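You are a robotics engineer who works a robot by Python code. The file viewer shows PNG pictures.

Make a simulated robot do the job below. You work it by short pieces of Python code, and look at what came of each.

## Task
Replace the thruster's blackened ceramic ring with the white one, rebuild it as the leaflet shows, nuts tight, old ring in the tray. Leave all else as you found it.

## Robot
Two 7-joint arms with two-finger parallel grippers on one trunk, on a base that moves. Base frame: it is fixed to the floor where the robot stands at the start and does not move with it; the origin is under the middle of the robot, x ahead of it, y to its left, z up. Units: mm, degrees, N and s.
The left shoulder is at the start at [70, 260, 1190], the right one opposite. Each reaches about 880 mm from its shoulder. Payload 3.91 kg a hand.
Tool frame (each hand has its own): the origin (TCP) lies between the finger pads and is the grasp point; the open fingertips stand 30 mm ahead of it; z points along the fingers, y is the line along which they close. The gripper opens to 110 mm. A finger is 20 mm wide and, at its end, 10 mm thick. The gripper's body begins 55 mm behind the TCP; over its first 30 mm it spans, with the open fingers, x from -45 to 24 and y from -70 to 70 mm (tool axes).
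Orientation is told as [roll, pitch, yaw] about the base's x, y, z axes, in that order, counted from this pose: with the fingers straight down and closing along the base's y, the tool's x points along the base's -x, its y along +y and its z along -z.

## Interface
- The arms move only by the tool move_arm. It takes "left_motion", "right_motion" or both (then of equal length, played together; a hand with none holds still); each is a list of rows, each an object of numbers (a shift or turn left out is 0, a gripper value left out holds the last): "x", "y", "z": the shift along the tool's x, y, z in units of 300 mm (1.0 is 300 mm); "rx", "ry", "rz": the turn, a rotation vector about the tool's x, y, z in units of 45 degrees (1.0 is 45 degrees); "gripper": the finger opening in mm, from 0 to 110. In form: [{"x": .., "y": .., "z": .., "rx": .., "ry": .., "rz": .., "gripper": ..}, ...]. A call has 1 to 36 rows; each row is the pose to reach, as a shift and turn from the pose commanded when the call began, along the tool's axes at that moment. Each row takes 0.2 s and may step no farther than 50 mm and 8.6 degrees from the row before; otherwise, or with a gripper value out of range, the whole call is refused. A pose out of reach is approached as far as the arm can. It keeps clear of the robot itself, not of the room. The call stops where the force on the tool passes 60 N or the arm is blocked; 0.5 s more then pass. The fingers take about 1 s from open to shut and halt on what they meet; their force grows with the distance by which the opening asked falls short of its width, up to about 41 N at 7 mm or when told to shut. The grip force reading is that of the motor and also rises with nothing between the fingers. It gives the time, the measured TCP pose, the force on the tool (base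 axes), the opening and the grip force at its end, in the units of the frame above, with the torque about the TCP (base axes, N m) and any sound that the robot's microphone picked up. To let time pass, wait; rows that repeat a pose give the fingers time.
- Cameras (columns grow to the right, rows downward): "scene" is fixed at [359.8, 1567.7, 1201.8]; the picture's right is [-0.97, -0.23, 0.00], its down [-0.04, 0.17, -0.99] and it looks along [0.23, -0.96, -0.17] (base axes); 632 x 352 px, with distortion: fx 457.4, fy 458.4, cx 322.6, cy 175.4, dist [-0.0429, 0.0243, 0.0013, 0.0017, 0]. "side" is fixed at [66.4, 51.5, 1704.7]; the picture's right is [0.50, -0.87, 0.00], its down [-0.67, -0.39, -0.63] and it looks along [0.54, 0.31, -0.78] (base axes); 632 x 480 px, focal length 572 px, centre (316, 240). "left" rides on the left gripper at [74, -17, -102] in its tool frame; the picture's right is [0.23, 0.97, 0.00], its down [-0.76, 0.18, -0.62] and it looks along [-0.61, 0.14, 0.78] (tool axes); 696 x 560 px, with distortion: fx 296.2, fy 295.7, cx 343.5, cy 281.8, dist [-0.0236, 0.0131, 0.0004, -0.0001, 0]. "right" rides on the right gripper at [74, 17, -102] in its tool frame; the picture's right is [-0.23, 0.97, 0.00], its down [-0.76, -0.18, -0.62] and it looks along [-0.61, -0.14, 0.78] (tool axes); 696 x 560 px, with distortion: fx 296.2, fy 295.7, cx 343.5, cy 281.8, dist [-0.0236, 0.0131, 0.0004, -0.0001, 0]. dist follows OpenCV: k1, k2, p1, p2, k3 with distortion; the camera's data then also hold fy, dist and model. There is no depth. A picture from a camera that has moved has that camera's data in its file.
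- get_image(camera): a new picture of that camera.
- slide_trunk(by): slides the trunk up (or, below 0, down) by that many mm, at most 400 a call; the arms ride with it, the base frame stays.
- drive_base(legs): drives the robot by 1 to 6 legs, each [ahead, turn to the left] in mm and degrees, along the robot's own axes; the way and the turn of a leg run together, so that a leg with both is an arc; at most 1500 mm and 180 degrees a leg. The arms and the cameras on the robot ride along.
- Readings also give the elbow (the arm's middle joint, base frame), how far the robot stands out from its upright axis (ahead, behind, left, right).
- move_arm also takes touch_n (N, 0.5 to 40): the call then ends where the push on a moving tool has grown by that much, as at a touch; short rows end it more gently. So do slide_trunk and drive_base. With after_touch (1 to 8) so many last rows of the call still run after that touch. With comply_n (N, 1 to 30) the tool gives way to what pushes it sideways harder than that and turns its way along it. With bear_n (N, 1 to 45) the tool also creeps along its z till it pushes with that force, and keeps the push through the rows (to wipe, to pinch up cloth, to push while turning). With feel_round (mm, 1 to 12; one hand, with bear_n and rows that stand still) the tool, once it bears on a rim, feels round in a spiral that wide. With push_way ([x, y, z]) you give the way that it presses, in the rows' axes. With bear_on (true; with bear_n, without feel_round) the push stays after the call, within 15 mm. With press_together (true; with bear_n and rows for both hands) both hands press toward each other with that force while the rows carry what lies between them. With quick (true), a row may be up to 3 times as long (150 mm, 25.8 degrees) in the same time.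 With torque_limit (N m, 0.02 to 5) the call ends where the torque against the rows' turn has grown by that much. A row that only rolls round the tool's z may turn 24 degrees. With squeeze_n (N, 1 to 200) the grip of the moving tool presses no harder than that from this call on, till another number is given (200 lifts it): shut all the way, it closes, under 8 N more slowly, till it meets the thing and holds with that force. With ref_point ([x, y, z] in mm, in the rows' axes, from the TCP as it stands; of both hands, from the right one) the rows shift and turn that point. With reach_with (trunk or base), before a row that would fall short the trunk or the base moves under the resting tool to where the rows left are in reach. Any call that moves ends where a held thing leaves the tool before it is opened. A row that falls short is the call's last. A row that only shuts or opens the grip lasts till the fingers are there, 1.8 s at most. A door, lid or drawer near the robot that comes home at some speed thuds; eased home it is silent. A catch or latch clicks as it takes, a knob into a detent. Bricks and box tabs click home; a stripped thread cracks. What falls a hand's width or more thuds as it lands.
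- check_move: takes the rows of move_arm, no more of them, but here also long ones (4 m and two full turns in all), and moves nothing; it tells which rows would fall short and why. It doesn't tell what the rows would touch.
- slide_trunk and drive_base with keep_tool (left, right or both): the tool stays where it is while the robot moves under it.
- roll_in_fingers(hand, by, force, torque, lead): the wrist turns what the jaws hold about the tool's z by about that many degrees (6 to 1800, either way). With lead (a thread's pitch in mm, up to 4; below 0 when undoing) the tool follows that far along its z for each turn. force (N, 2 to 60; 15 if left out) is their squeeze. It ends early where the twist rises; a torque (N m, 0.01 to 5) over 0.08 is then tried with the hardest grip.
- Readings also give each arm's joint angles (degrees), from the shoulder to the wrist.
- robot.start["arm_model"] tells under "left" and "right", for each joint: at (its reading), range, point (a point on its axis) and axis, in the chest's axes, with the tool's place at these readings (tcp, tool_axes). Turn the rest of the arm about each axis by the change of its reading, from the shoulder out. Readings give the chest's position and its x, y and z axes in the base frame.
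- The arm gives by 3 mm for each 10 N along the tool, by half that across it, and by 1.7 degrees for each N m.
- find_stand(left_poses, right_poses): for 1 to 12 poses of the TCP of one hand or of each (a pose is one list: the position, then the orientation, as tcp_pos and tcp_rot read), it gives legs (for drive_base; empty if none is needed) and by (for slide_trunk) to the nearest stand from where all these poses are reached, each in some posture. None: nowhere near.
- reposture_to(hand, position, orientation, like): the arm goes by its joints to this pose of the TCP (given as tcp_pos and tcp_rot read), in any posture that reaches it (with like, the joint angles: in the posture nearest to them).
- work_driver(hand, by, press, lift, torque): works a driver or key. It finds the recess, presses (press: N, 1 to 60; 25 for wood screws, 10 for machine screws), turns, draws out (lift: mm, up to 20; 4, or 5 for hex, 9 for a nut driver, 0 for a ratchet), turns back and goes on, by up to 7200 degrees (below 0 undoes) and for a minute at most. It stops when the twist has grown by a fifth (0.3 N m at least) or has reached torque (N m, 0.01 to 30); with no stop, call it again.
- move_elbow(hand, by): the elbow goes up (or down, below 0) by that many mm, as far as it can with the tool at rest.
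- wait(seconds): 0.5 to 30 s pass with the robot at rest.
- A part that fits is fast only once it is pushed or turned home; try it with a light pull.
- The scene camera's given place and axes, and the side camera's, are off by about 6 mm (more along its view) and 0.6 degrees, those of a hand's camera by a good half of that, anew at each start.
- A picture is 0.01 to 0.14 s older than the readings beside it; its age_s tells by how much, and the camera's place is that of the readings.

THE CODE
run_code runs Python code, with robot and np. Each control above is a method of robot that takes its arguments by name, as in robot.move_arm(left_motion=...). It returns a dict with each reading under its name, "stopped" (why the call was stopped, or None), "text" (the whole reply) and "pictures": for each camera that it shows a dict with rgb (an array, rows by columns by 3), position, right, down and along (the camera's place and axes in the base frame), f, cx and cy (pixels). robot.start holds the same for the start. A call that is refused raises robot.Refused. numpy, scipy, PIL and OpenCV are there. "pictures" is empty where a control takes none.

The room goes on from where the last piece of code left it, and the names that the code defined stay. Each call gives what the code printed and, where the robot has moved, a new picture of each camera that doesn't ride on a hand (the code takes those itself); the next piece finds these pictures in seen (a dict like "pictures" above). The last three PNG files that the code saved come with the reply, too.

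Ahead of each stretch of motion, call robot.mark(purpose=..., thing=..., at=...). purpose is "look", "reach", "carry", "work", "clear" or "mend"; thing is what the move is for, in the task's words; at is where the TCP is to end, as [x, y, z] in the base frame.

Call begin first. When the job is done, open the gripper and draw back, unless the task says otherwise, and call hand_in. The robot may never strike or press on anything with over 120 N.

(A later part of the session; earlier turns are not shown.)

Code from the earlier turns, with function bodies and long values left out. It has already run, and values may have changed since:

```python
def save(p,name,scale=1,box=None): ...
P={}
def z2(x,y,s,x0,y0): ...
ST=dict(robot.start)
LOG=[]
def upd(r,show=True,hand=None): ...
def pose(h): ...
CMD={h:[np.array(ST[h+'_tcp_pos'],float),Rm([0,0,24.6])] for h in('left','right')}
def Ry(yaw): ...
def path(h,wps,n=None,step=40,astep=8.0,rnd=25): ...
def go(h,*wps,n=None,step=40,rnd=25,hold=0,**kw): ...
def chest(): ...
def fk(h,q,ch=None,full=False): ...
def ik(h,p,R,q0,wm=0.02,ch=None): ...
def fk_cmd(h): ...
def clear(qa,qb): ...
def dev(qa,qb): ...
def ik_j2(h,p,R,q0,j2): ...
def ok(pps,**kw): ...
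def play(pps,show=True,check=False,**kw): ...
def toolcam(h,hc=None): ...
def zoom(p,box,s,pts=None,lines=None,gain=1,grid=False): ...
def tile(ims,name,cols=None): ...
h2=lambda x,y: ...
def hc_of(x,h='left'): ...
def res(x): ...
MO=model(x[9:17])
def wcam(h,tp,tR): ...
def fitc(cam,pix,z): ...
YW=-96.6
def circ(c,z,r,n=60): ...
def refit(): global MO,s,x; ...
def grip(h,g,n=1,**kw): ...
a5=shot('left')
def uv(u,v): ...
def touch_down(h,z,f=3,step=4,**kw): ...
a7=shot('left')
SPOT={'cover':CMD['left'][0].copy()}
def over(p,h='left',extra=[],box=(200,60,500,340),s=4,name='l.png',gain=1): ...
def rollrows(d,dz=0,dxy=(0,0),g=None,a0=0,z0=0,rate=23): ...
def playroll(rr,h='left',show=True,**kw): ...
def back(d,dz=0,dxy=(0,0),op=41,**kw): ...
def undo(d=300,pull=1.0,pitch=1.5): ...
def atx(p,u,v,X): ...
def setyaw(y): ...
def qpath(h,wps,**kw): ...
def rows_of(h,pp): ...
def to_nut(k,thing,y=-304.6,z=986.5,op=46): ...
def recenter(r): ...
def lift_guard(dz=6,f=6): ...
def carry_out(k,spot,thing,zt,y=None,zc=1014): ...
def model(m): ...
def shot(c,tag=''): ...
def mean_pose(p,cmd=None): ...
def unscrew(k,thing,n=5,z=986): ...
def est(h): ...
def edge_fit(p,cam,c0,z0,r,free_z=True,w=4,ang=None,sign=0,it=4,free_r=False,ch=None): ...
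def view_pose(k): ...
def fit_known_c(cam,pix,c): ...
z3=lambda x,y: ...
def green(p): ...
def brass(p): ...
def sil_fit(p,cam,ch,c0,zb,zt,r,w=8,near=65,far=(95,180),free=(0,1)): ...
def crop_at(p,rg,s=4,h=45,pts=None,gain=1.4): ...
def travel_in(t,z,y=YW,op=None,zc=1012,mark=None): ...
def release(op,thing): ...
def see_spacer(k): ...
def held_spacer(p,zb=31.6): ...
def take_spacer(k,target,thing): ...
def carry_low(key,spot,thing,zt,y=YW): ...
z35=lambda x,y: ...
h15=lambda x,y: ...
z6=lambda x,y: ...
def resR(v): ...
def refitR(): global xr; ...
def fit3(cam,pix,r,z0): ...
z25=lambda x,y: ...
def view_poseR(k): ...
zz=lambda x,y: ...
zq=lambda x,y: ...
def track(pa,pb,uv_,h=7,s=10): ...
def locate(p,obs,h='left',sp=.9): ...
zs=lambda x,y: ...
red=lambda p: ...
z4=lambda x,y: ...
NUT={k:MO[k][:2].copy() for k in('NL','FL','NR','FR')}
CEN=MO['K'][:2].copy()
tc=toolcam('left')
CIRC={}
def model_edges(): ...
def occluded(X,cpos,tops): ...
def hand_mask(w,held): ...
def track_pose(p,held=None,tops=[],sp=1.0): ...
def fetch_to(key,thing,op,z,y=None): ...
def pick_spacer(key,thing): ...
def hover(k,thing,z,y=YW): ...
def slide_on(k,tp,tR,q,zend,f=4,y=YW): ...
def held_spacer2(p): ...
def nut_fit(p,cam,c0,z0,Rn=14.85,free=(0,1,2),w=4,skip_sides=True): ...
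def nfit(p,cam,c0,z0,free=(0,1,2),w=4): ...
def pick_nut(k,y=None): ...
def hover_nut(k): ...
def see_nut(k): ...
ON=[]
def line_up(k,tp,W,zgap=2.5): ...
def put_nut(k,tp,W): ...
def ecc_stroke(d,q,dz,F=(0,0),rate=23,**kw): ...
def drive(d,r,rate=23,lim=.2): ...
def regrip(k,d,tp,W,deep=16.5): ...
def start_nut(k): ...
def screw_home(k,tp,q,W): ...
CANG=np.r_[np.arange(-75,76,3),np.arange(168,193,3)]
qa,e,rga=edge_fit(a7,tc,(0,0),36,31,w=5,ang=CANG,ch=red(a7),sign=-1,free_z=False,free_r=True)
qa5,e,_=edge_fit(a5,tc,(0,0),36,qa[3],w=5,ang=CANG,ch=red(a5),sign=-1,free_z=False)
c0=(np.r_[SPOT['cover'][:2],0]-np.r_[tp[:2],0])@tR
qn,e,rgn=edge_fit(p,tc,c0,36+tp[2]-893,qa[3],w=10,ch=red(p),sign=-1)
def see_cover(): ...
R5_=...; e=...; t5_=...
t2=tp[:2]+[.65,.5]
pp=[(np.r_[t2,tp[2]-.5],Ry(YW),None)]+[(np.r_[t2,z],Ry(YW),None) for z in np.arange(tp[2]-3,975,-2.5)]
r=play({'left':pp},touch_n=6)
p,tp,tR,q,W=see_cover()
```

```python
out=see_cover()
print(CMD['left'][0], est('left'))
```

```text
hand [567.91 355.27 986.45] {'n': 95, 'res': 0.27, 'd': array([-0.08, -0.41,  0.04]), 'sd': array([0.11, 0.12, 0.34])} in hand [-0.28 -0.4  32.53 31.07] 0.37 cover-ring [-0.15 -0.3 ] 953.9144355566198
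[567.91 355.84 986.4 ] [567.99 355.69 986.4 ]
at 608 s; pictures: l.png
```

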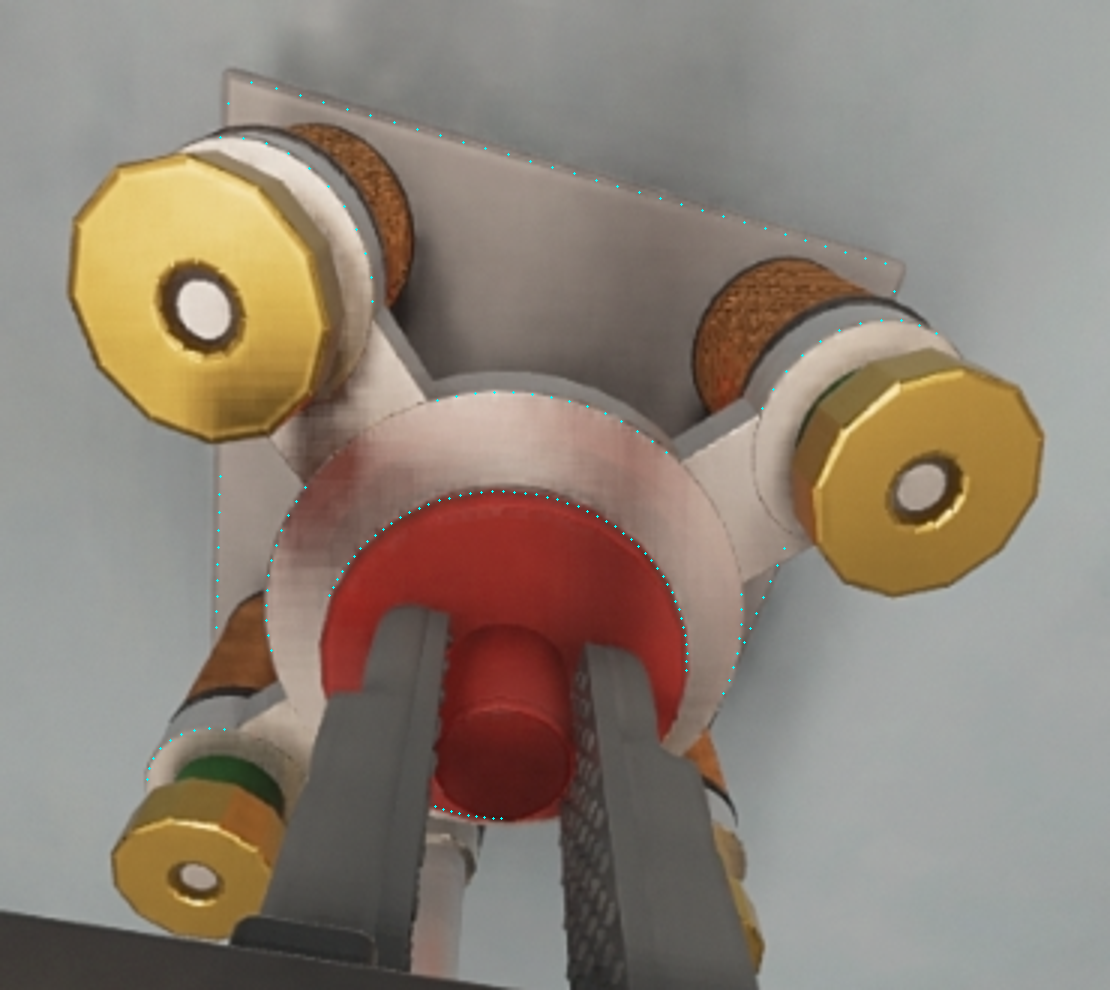

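```python
for l in LOG[-6:]:
    print(l.get('time'), l.get('stopped'), l.get('left_ft_force'), l.get('left_ft_torque'), l.get('left_tcp_pos'), l.get('heard'))
print(LOG[-1]['text'])
for i,l in enumerate(LOG):
    if l.get('heard'): print(i,l.get('time'),l.get('heard'),l.get('left_ft_force'),l.get('left_tcp_pos'))
p=shot('scene'); zoom(p,(315,170,390,235),10).save('s.png'); zoom(P['scene'],(315,170,390,235),10).save('s0.png')
```

```text
597.7 None [-0.5, -1.4, 0.6] None [619.5, 396.5, 986.4] None
598.5 None [0.5, -0.2, 0.5] None [619.8, 396.3, 986.3] None
601.3 None [0.8, -0.4, -0.8] None [598.4, 609.8, 914.9] None
603.8 None [0.7, 0.6, 0.7] None [596.7, 611.6, 890.6] None
606.5 None [-0.2, -0.4, 0.4] None [568.2, 354.2, 990.6] None
608.0 stopped in row 5 (left hand): the force on the tool changed by as much as was asked; the commanded pose now lies on the row's line, as far along as the tool got [-0.2, -0.6, 0.6] None [568.4, 355.3, 987.2] None
time: 608.0
left_tcp_pos: [568.4, 355.3, 987.2]
left_tcp_rot: [0.1, 0.2, -96.6]
left_ft_force: [-0.2, -0.6, 0.6]
left_torque: [-0.01, -0.01, 0.01]
left_width: 20.3
left_grip_force: 41.2
left_joint angles: [112.9, 8.8, -114.4, 98.2, -66.5, 19.4, 57.4]
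left_elbow: [401.6, 509.4, 1326.7]
right_tcp_pos: [620.0, 28.5, 1092.4]
right_tcp_rot: [-0.2, -0.1, -96.8]
right_ft_force: [-0.3, -0.4, -0.8]
right_torque: [-0.01, 0.04, -0.01]
right_width: 74.5
right_grip_force: 0.0
right_joint angles: [133.0, 34.8, -115.2, 125.9, -70.4, 28.8, -60.5]
right_elbow: [611.7, -210.9, 1403.6]
left joints allow a turn about the tool's z of: [240.0, -120.0]
trunk travel left (down, up): [-701.0, 239.0]
robot x, y, heading: [135.1, 67.9, 24.7]
stands out: [576.0, 284.0, 355.0, 529.0]
chest position: [133.2, 68.8, 1191.9]
chest axes: [[0.9094, 0.4159, 0.0], [-0.4159, 0.9094, 0.0001], [0.0, -0.0001, 1.0]]
stopped in row 5 (left hand): the force on the tool changed by as much as was asked; the commanded pose now lies on the row's line, as far along as the tool got
7 18.9 pop [0.1, -0.5, 0.3] [568.2, 358.0, 992.5]
at 608 s; pictures: s.png, s0.png
```

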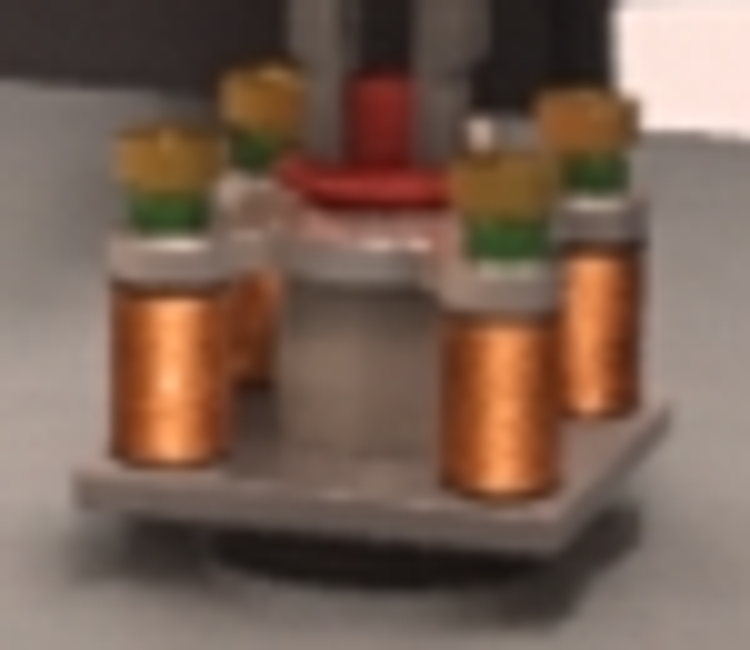

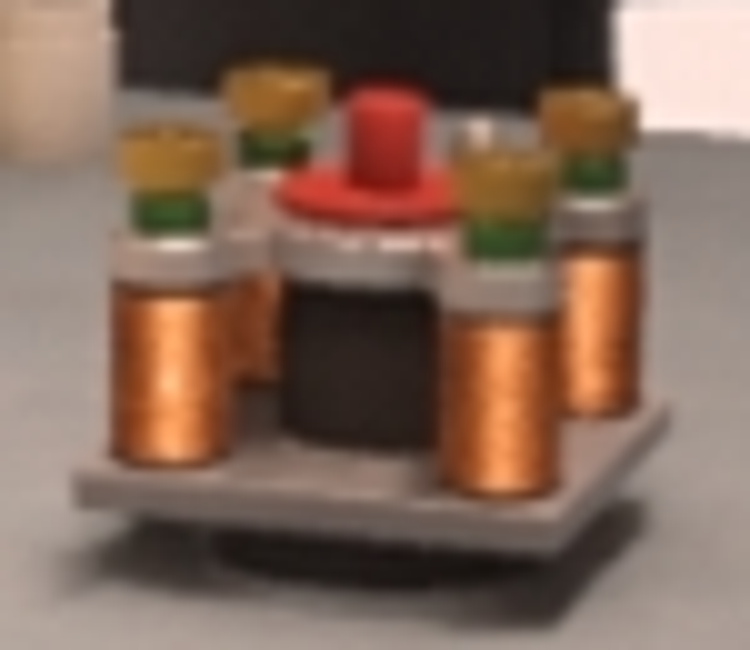

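```python
p0=CMD['left'][0].copy();R=CMD['left'][1]
xy=p0[:2]+[0.2,0.7]
robot.mark(purpose='work',thing='red cover',at=[*xy,979.0])
pp=[(np.r_[xy,p0[2]],R,None)]+[(np.r_[xy,z],R,None) for z in (985,983.5,982,980.5,979,977.5,976)]
r=play({'left':pp},touch_n=9,show=False)
print(r['stopped'],r.get('heard'),r['left_ft_force'],r['left_torque'],r['left_tcp_pos'],r['left_width'])
e=est('left');print(e)
if r['stopped']: CMD['left'][0]=np.r_[xy,e[2]]
out=see_cover()
```

```text
CMD resync left stopped in row 6 (left hand): the force on the tool changed by as much as was asked; the commanded pose now lies on the row's line, as far along as the tool got
stopped in row 6 (left hand): the force on the tool changed by as much as was asked; the commanded pose now lies on the row's line, as far along as the tool got None [-0.5, 0.0, -0.8] [0.0, 0.01, 0.01] [570.6, 356.7, 986.5] 20.3
[569.41 356.48 986.15]
hand [568.52 356.38 985.81] {'n': 91, 'res': 0.33, 'd': array([-0.9 , -0.1 , -0.34]), 'sd': array([0.12, 0.12, 0.34])} in hand [-0.31 -0.39 32.59 31.07] 0.38 cover-ring [0.71 0.76] 953.2247959391308
at 610 s; pictures: scene, side, l.png
```

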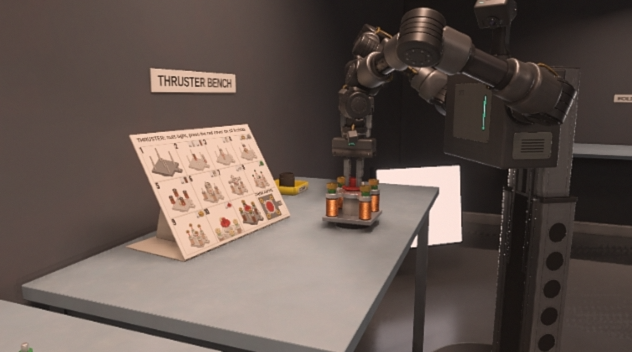

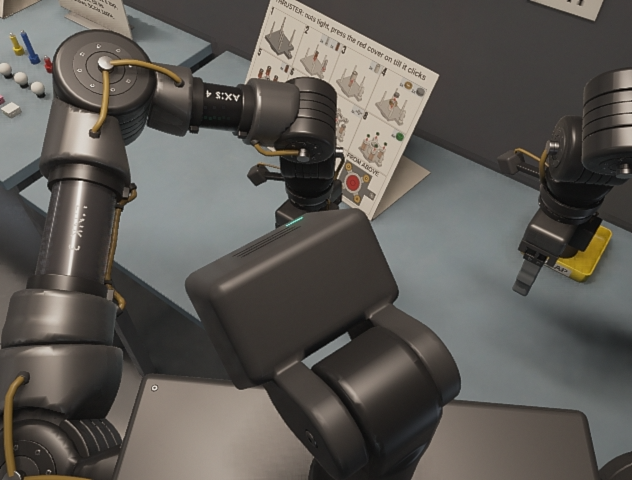

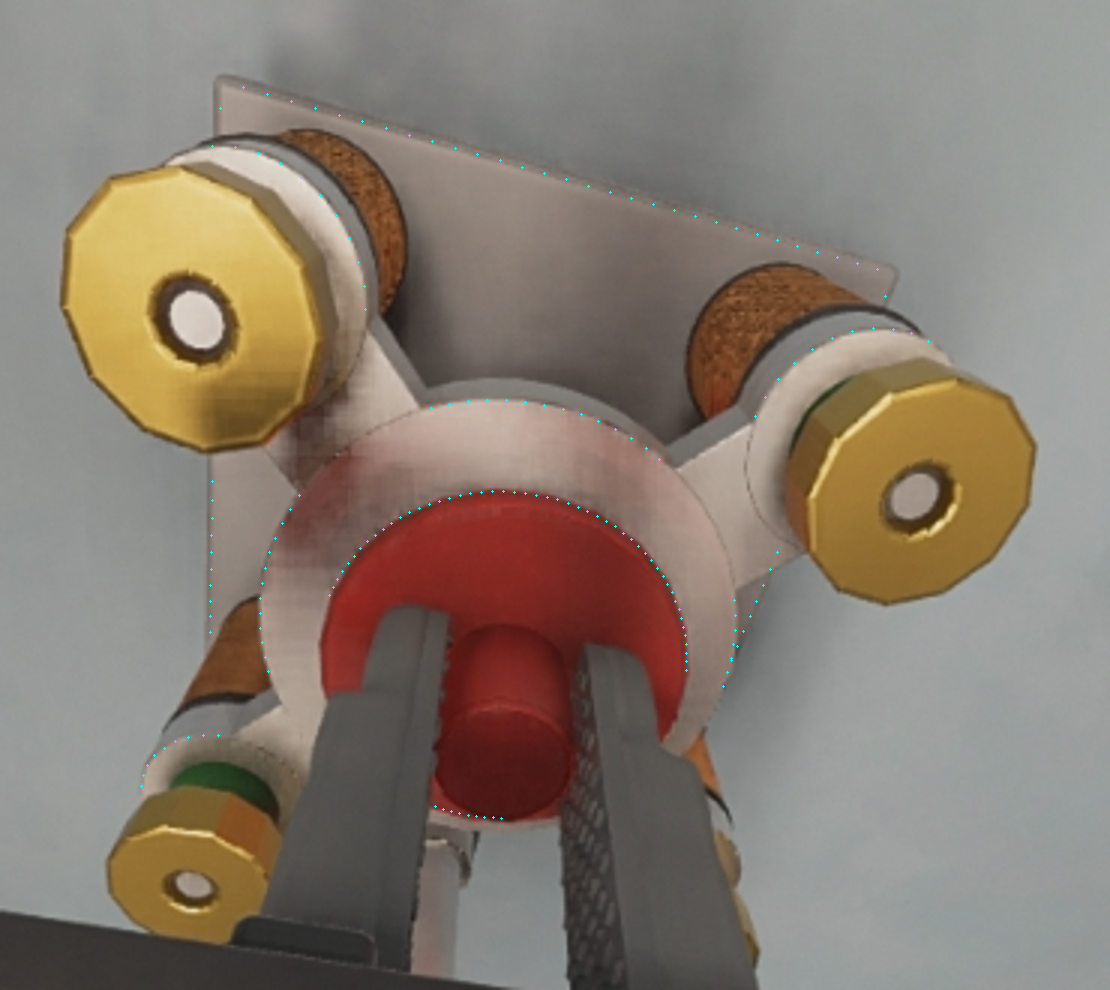

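```python
robot.mark(purpose='work',thing='red cover',at=[568.1,356.2,979.0])
r=robot.move_arm(left_motion=[{}]*4,bear_n=22,feel_round=2)
upd(r,hand='left')
e=est('left');print(e)
CMD['left']=[e.copy(),Ry(YW)]
out=see_cover()
```

```text
time: 611.5 | left_tcp_pos: [570.0, 357.1, 980.6] | left_tcp_rot: [-0.1, 0.1, -96.7] | left_ft_force: [-1.7, 0.0, -0.5] | left_mean force: [-0.34, 0.94, 6.64] | left_torque: [-0.01, 0.06, 0.01] | left_width: 20.3 | left_grip_force: 40.3 | left_joint angles: [112.1, 8.8, -114.4, 97.6, -66.7, 19.0, 56.8] | left joints allow a turn about the tool's z of: [240.0, -120.0] | the left tool went since the first touch: [0.1, 0.3, -0.8] | heard: snap | stopped in row 4 (left hand): it sank and bears again, or is held from two sides; the commanded pose is now the measured one
[568.54 357.81 980.4 ]
hand [568.01 357.25 980.56] {'n': 103, 'res': 0.37, 'd': array([-0.53, -0.56,  0.16]), 'sd': array([0.11, 0.11, 0.28])} in hand [-0.25 -0.36 32.43 31.07] 0.35 cover-ring [-0.11  1.66] 948.1360188368114
at 611 s; pictures: scene, side, l.png
```

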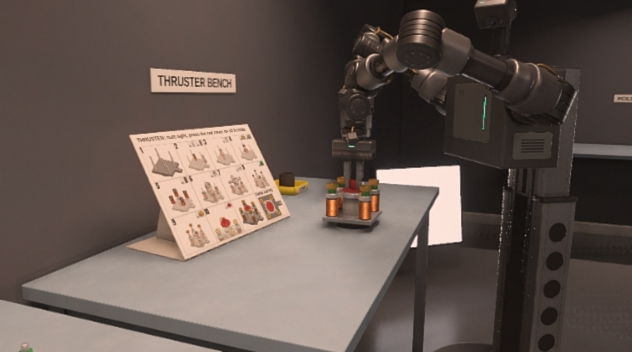

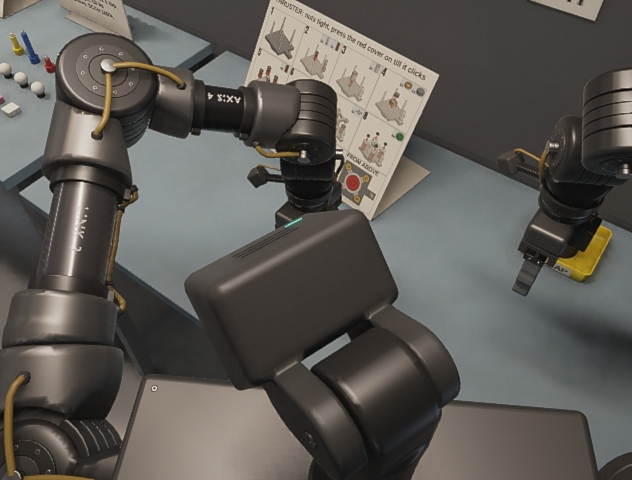

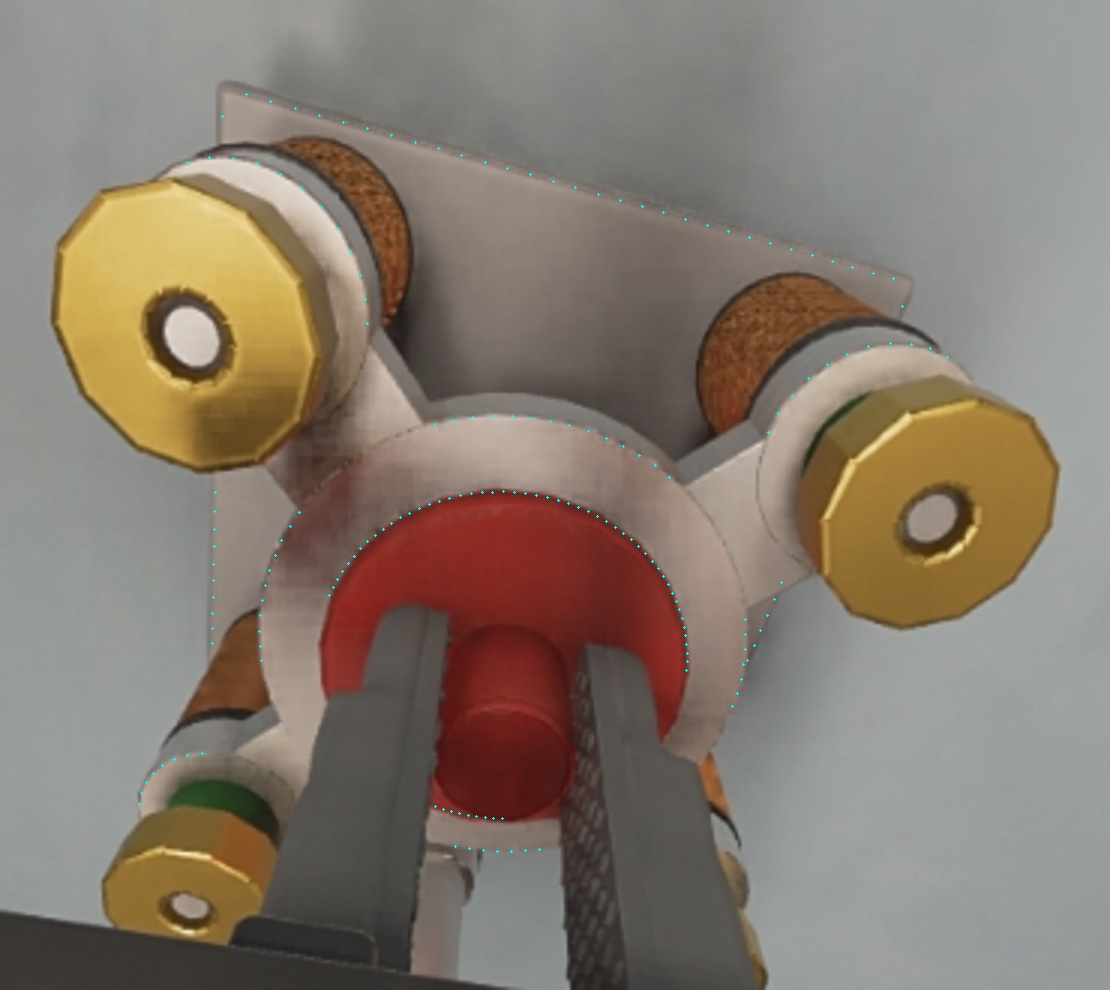

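```python
p0=CMD['left'][0].copy();R=CMD['left'][1]
robot.mark(purpose='work',thing='red cover',at=[*p0[:2],979.0])
r=robot.move_arm(left_motion=[{'z':d/300} for d in (1.5,3,4.5,4.5,4.5)])
upd(r,hand='left')
out=see_cover()
```

```text
time: 612.5 | left_tcp_pos: [570.0, 357.1, 980.6] | left_tcp_rot: [-0.1, 0.1, -96.7] | left_ft_force: [-3.5, -0.1, 12.4] | left_mean force: [-2.6, 1.49, 11.46] | left_torque: [-0.01, 0.05, -0.04] | left_width: 20.3 | left_grip_force: 40.4 | left_joint angles: [111.9, 8.8, -114.5, 97.4, -66.7, 19.0, 56.6] | left joints allow a turn about the tool's z of: [240.0, -120.0]
hand [568.05 357.27 980.54] {'n': 104, 'res': 0.46, 'd': array([-0.18, -0.38,  0.53]), 'sd': array([0.11, 0.11, 0.28])} in hand [-0.25 -0.36 32.43 31.07] 0.37 cover-ring [-0.09  1.68] 948.112919616629
at 613 s; pictures: scene, side, l.png
```

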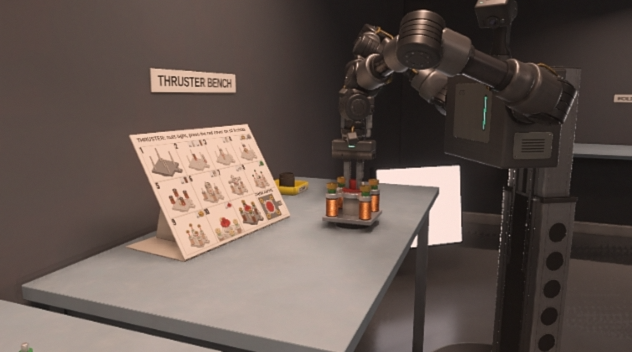

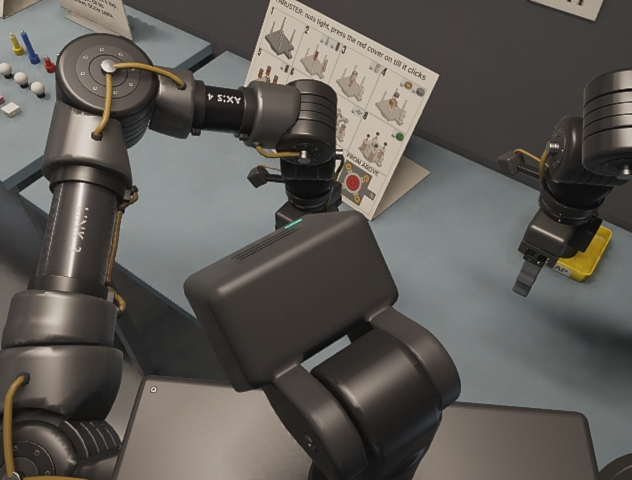

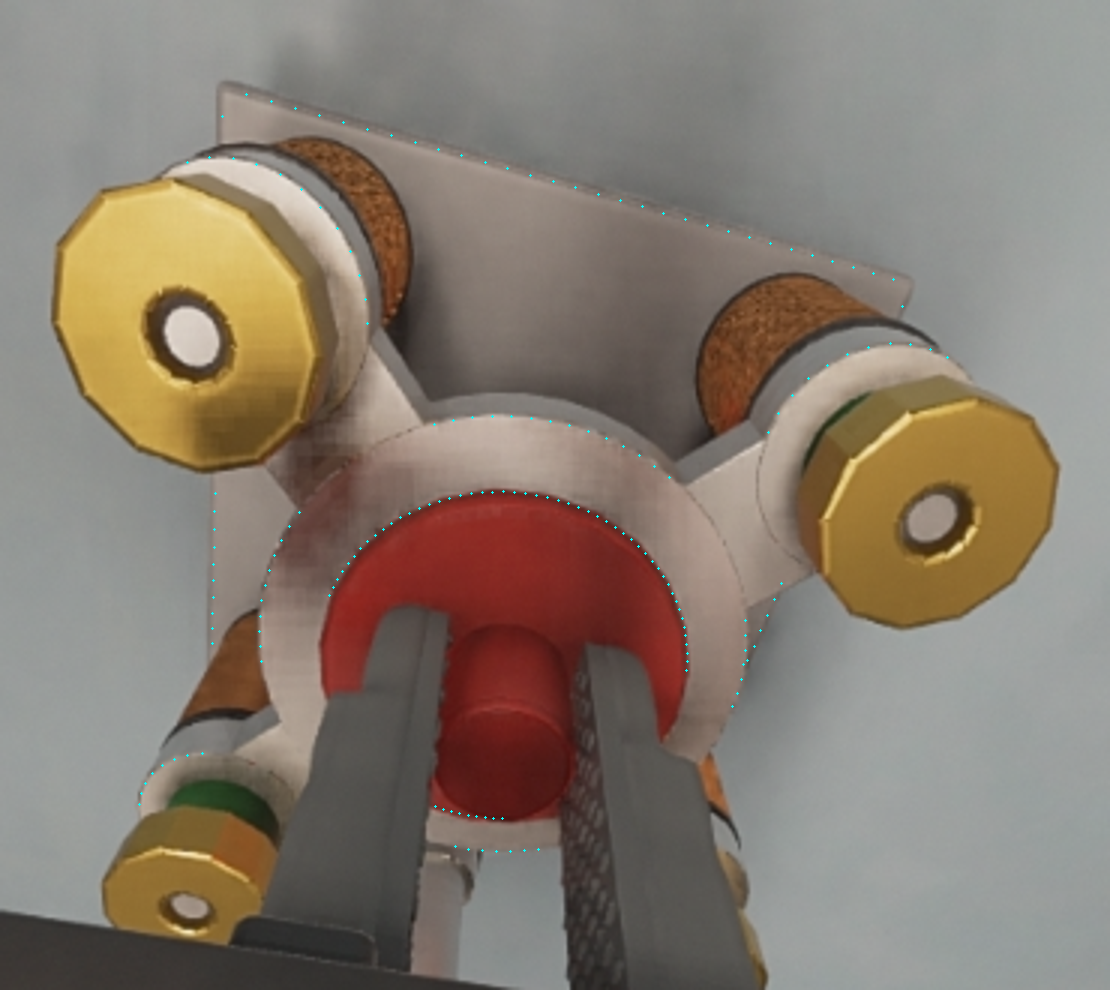

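```python
robot.mark(purpose='work',thing='red cover',at=[*p0[:2],p0[2]+1.2])
r=robot.move_arm(left_motion=[{'z':-d/300} for d in (3,4.5,5.6,5.6,5.6,5.6)])
upd(r,hand='left')
out=see_cover()
```

```text
time: 613.8 | left_tcp_pos: [570.1, 357.1, 980.6] | left_tcp_rot: [-0.2, 0.1, -96.7] | left_ft_force: [-2.5, 0.6, -0.4] | left_mean force: [-3.17, -0.29, -0.1] | left_torque: [0.02, 0.01, 0.03] | left_width: 20.3 | left_grip_force: 41.1 | left_joint angles: [112.0, 8.9, -114.3, 97.6, -66.8, 18.9, 56.8] | left joints allow a turn about the tool's z of: [240.0, -120.0]
hand [568.   357.28 980.58] {'n': 97, 'res': 0.4, 'd': array([-0.48, -0.34,  0.25]), 'sd': array([0.12, 0.11, 0.29])} in hand [-0.25 -0.37 32.4  31.07] 0.36 cover-ring [-0.14  1.68] 948.1806879909486
at 614 s; pictures: scene, side, l.png
```

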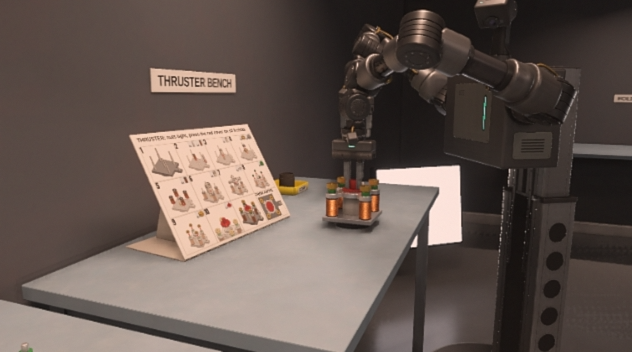

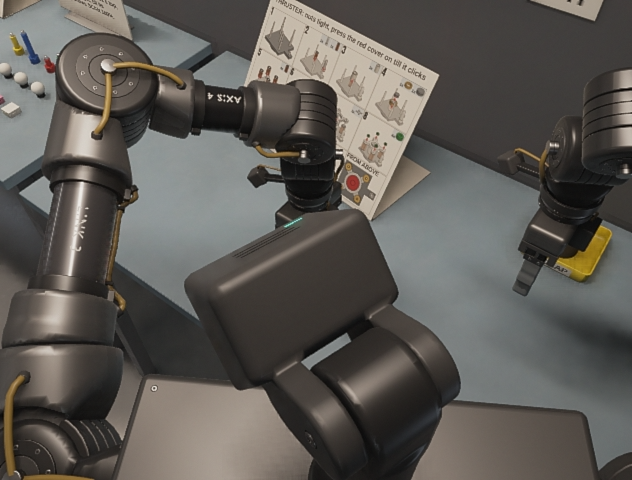

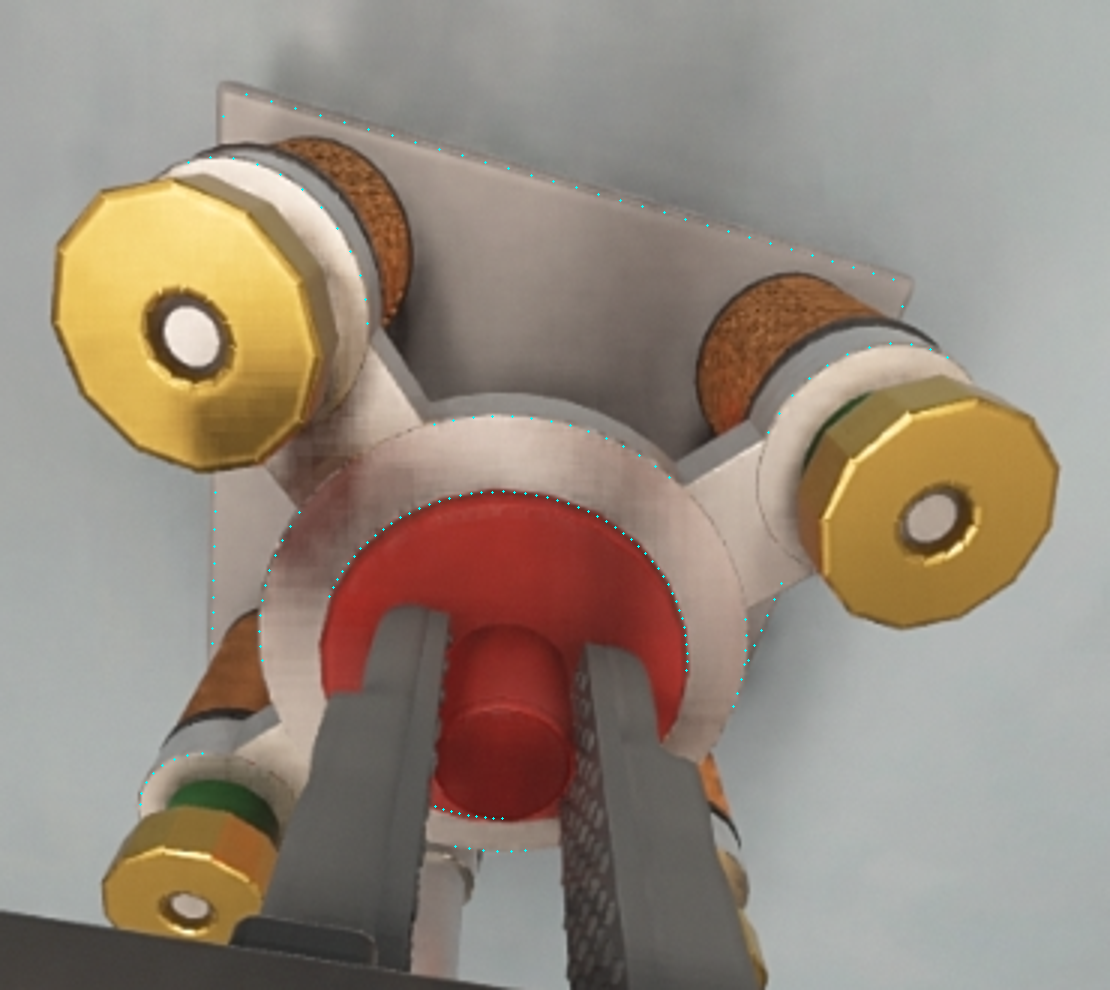

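```python
robot.mark(purpose='work',thing='red cover',at=[*p0[:2],p0[2]+2.5])
r=robot.move_arm(left_motion=[{'z':-d/300} for d in (1.5,1.5,1.5,1.5)])
upd(r,hand='left')
out=see_cover()
```

```text
time: 614.7 | left_tcp_pos: [570.1, 357.1, 980.6] | left_tcp_rot: [-0.2, 0.1, -96.7] | left_ft_force: [-2.6, -1.5, -4.3] | left_mean force: [-3.4, -0.87, -4.5] | left_torque: [-0.04, -0.08, 0.04] | left_width: 20.3 | left_grip_force: 41.4 | left_joint angles: [112.0, 8.9, -114.3, 97.7, -66.8, 18.9, 56.8] | left joints allow a turn about the tool's z of: [240.0, -120.0]
hand [568.09 357.29 980.63] {'n': 100, 'res': 0.42, 'd': array([-0.31, -0.28,  0.45]), 'sd': array([0.11, 0.11, 0.29])} in hand [-0.28 -0.36 32.5  31.07] 0.36 cover-ring [-0.06  1.66] 948.1306749823034
at 615 s; pictures: scene, side, l.png
```

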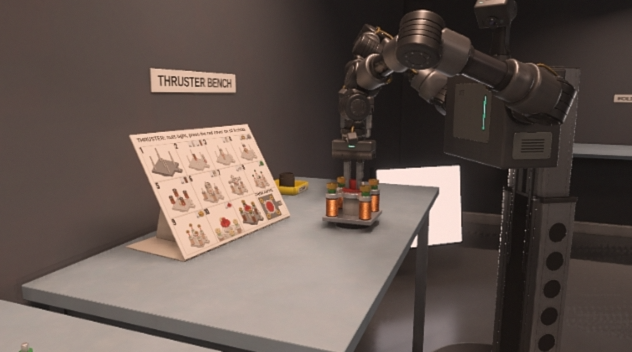

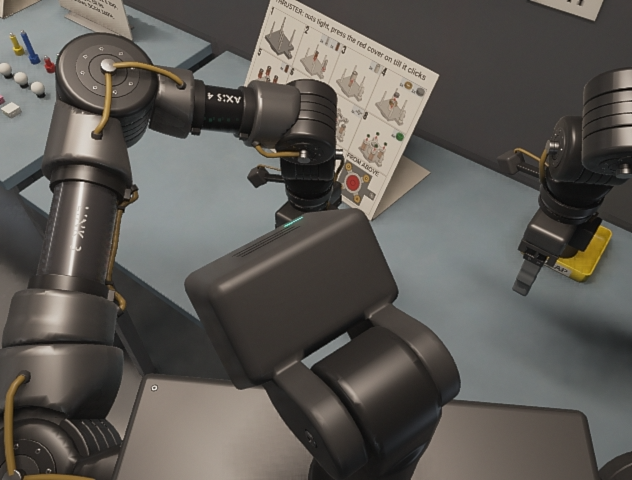

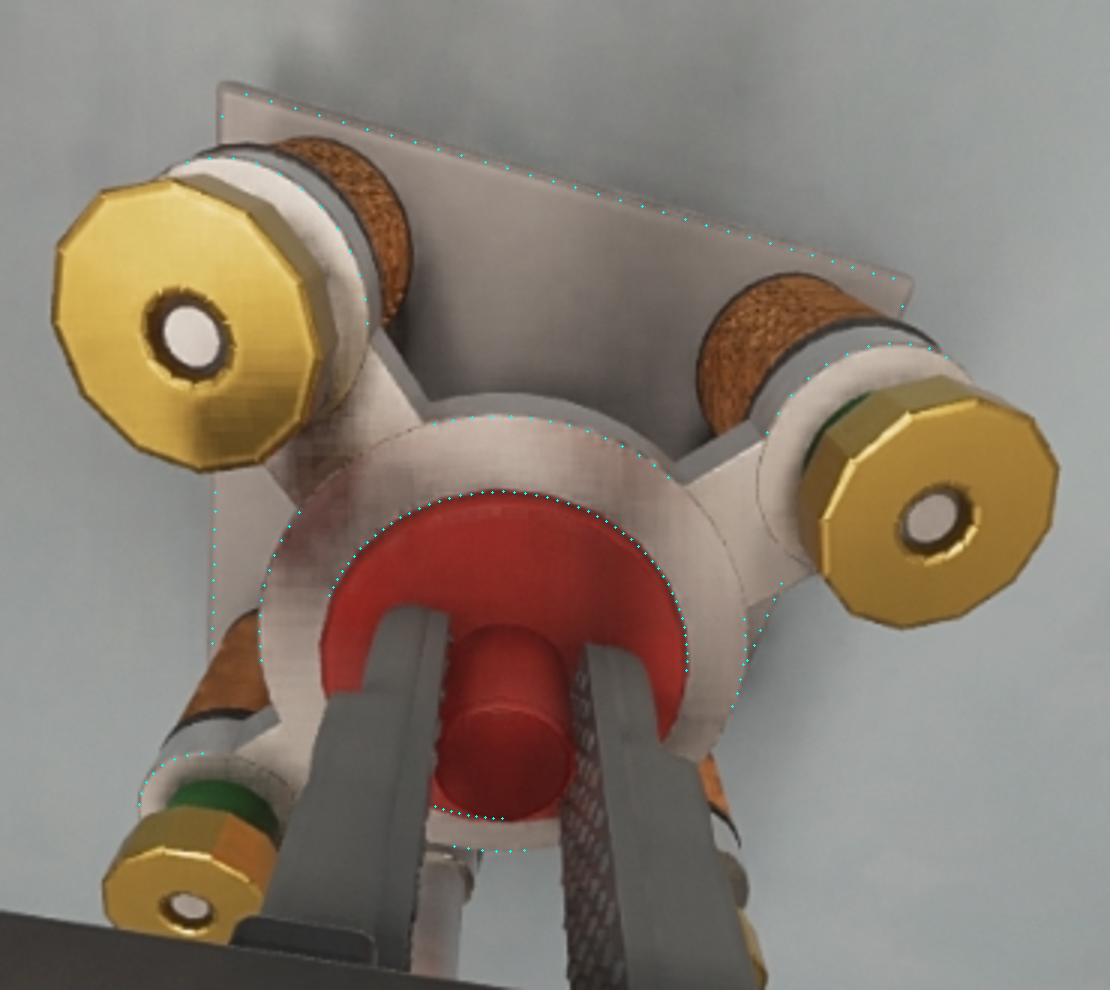

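```python
robot.mark(purpose='clear',thing='red cover',at=[535,410,1110])
r=robot.move_arm(left_motion=[{'z':1.0/300,'gripper':20.5},{'z':1.0/300,'gripper':44},{'z':1.0/300,'gripper':44},{'z':1.0/300,'gripper':44}])
upd(r,hand='left')
e=est('left');CMD['left']=[e.copy(),Ry(YW)]
print(e, r['left_width'])
assert r['left_width']>36
r=go('left',(np.r_[e[:2],1050],YW,60),(np.array([535,410,1110.]),YW,74),step=30)
p=shot('left');save(p,'l.png') if False else zoom(p,(0,0,696,560),2).save('l.png')
p=shot('scene'); zoom(p,(315,170,390,235),10).save('s.png')
```

```text
time: 615.8 | left_tcp_pos: [570.5, 357.9, 980.9] | left_tcp_rot: [-0.2, 0.1, -96.7] | left_ft_force: [0.4, 0.2, 0.1] | left_mean force: [0.08, -0.15, -0.15] | left_torque: [-0.03, 0.02, 0.01] | left_width: 44.1 | left_grip_force: 0.1 | left_joint angles: [112.1, 8.8, -114.3, 97.3, -66.9, 19.1, 56.6] | left joints allow a turn about the tool's z of: [240.0, -120.0]
[570.21 357.64 981.22] 44.1
time: 617.6 | left_tcp_pos: [535.1, 408.7, 1108.7] | left_tcp_rot: [-0.1, 0.0, -96.7] | left_ft_force: [-0.4, 0.1, -0.4] | left_torque: [-0.01, -0.03, 0.03] | left_width: 74.3 | left_grip_force: 0.1 | left_joint angles: [128.7, 17.0, -115.2, 101.6, -70.2, 33.6, 51.0] | left joints allow a turn about the tool's z of: [230.0, -120.0]
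  cmd left [ 535.  410. 1110.] [  0.    0.  -96.6] meas-cmd [ 0.1 -1.3 -1.3]
at 618 s; pictures: scene, side, l.png, s.png
```

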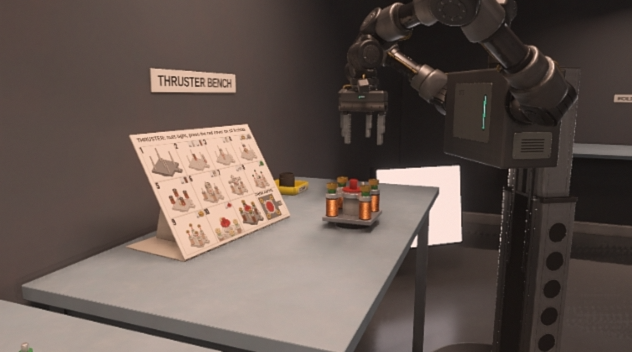

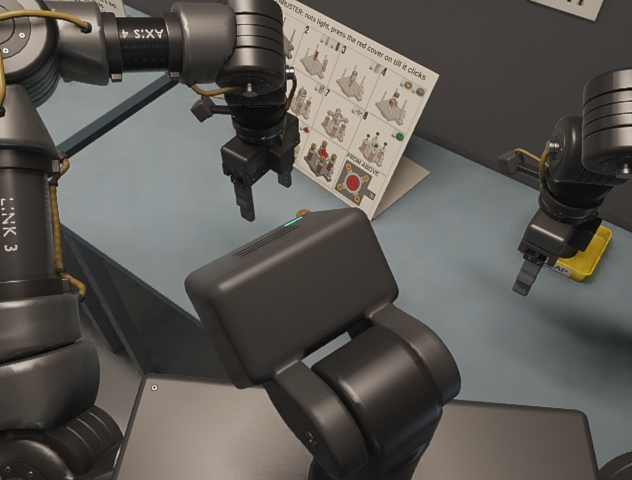

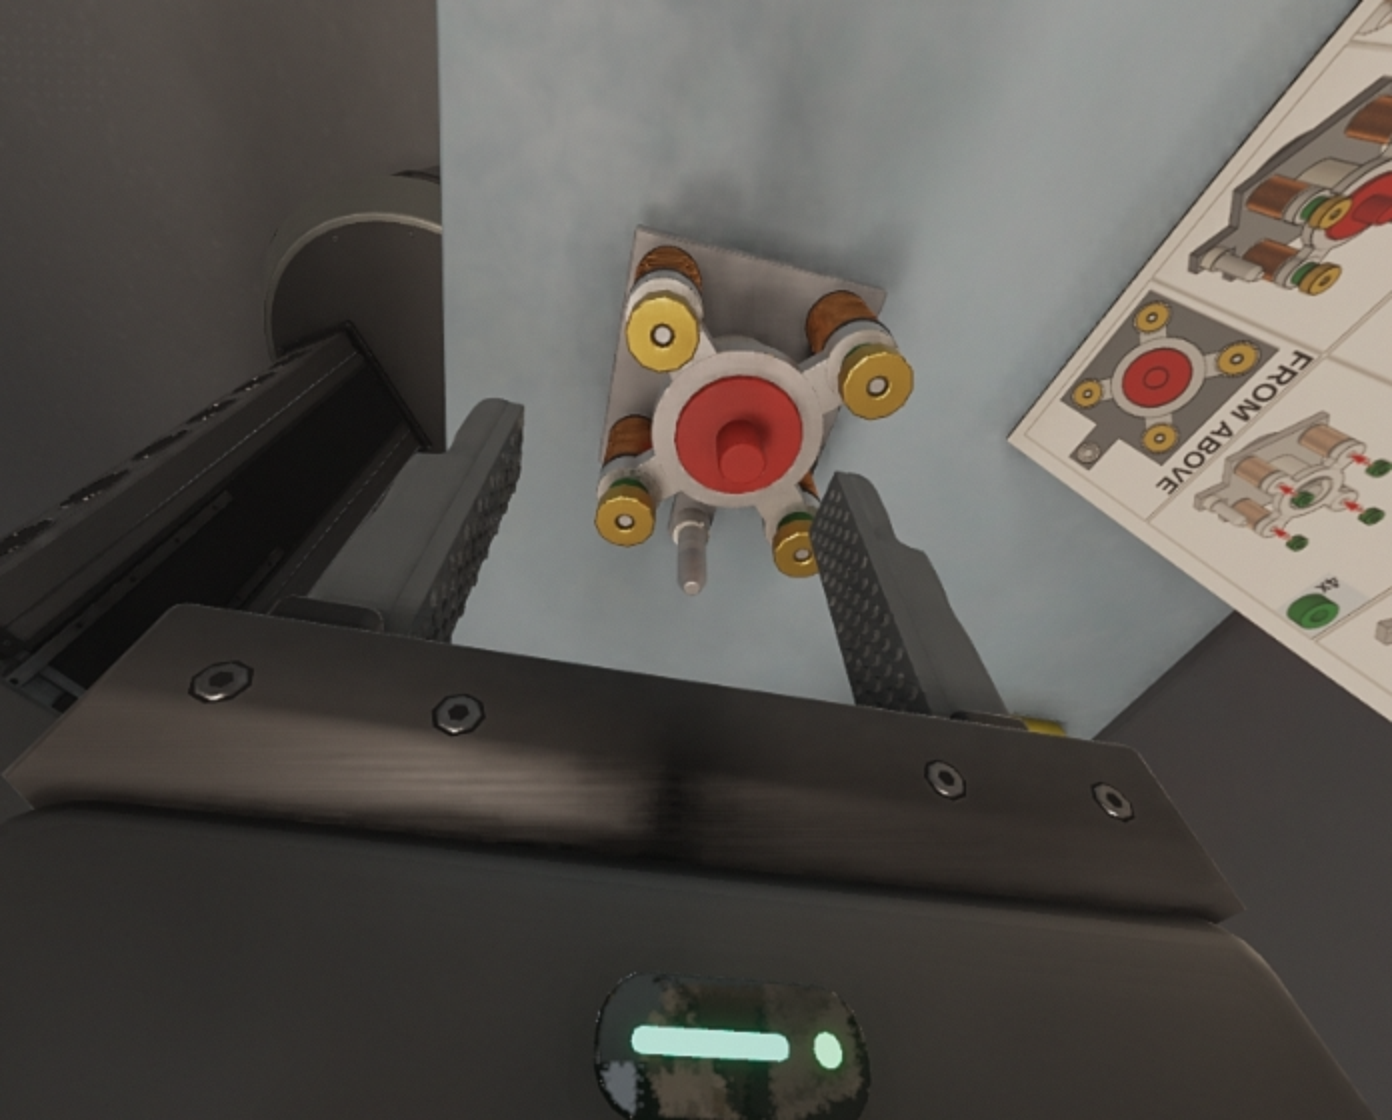

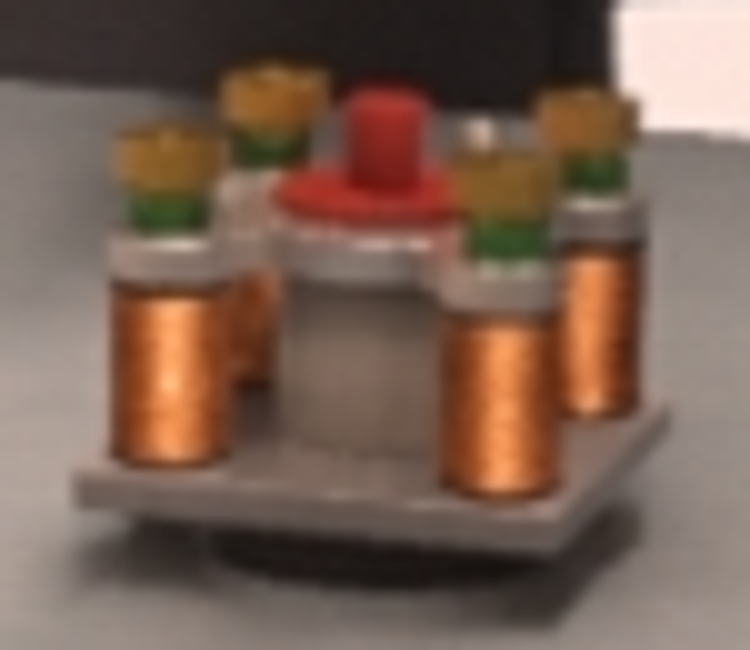

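```python
from PIL import Image
ps=shot('scene');pr=shot('right');pd=shot('side')
a=np.vstack([P['scene']['rgb'][100:352,0:470],ps['rgb'][100:352,0:470]])
Image.fromarray(a).resize((470*3,504*3),Image.LANCZOS).save('cmp.png')
zoom(pr,(0,0,696,560),2).save('r.png')
zoom(ps,(260,160,320,205),14).save('tray.png')
print(ST['left_width'],ST['right_width'],ST['left_tcp_pos'],ST['right_tcp_pos'])
```

```text
74.3 74.5 [535.1, 408.7, 1108.7] [619.6, 28.0, 1092.3]
at 618 s; pictures: cmp.png, r.png, tray.png
```

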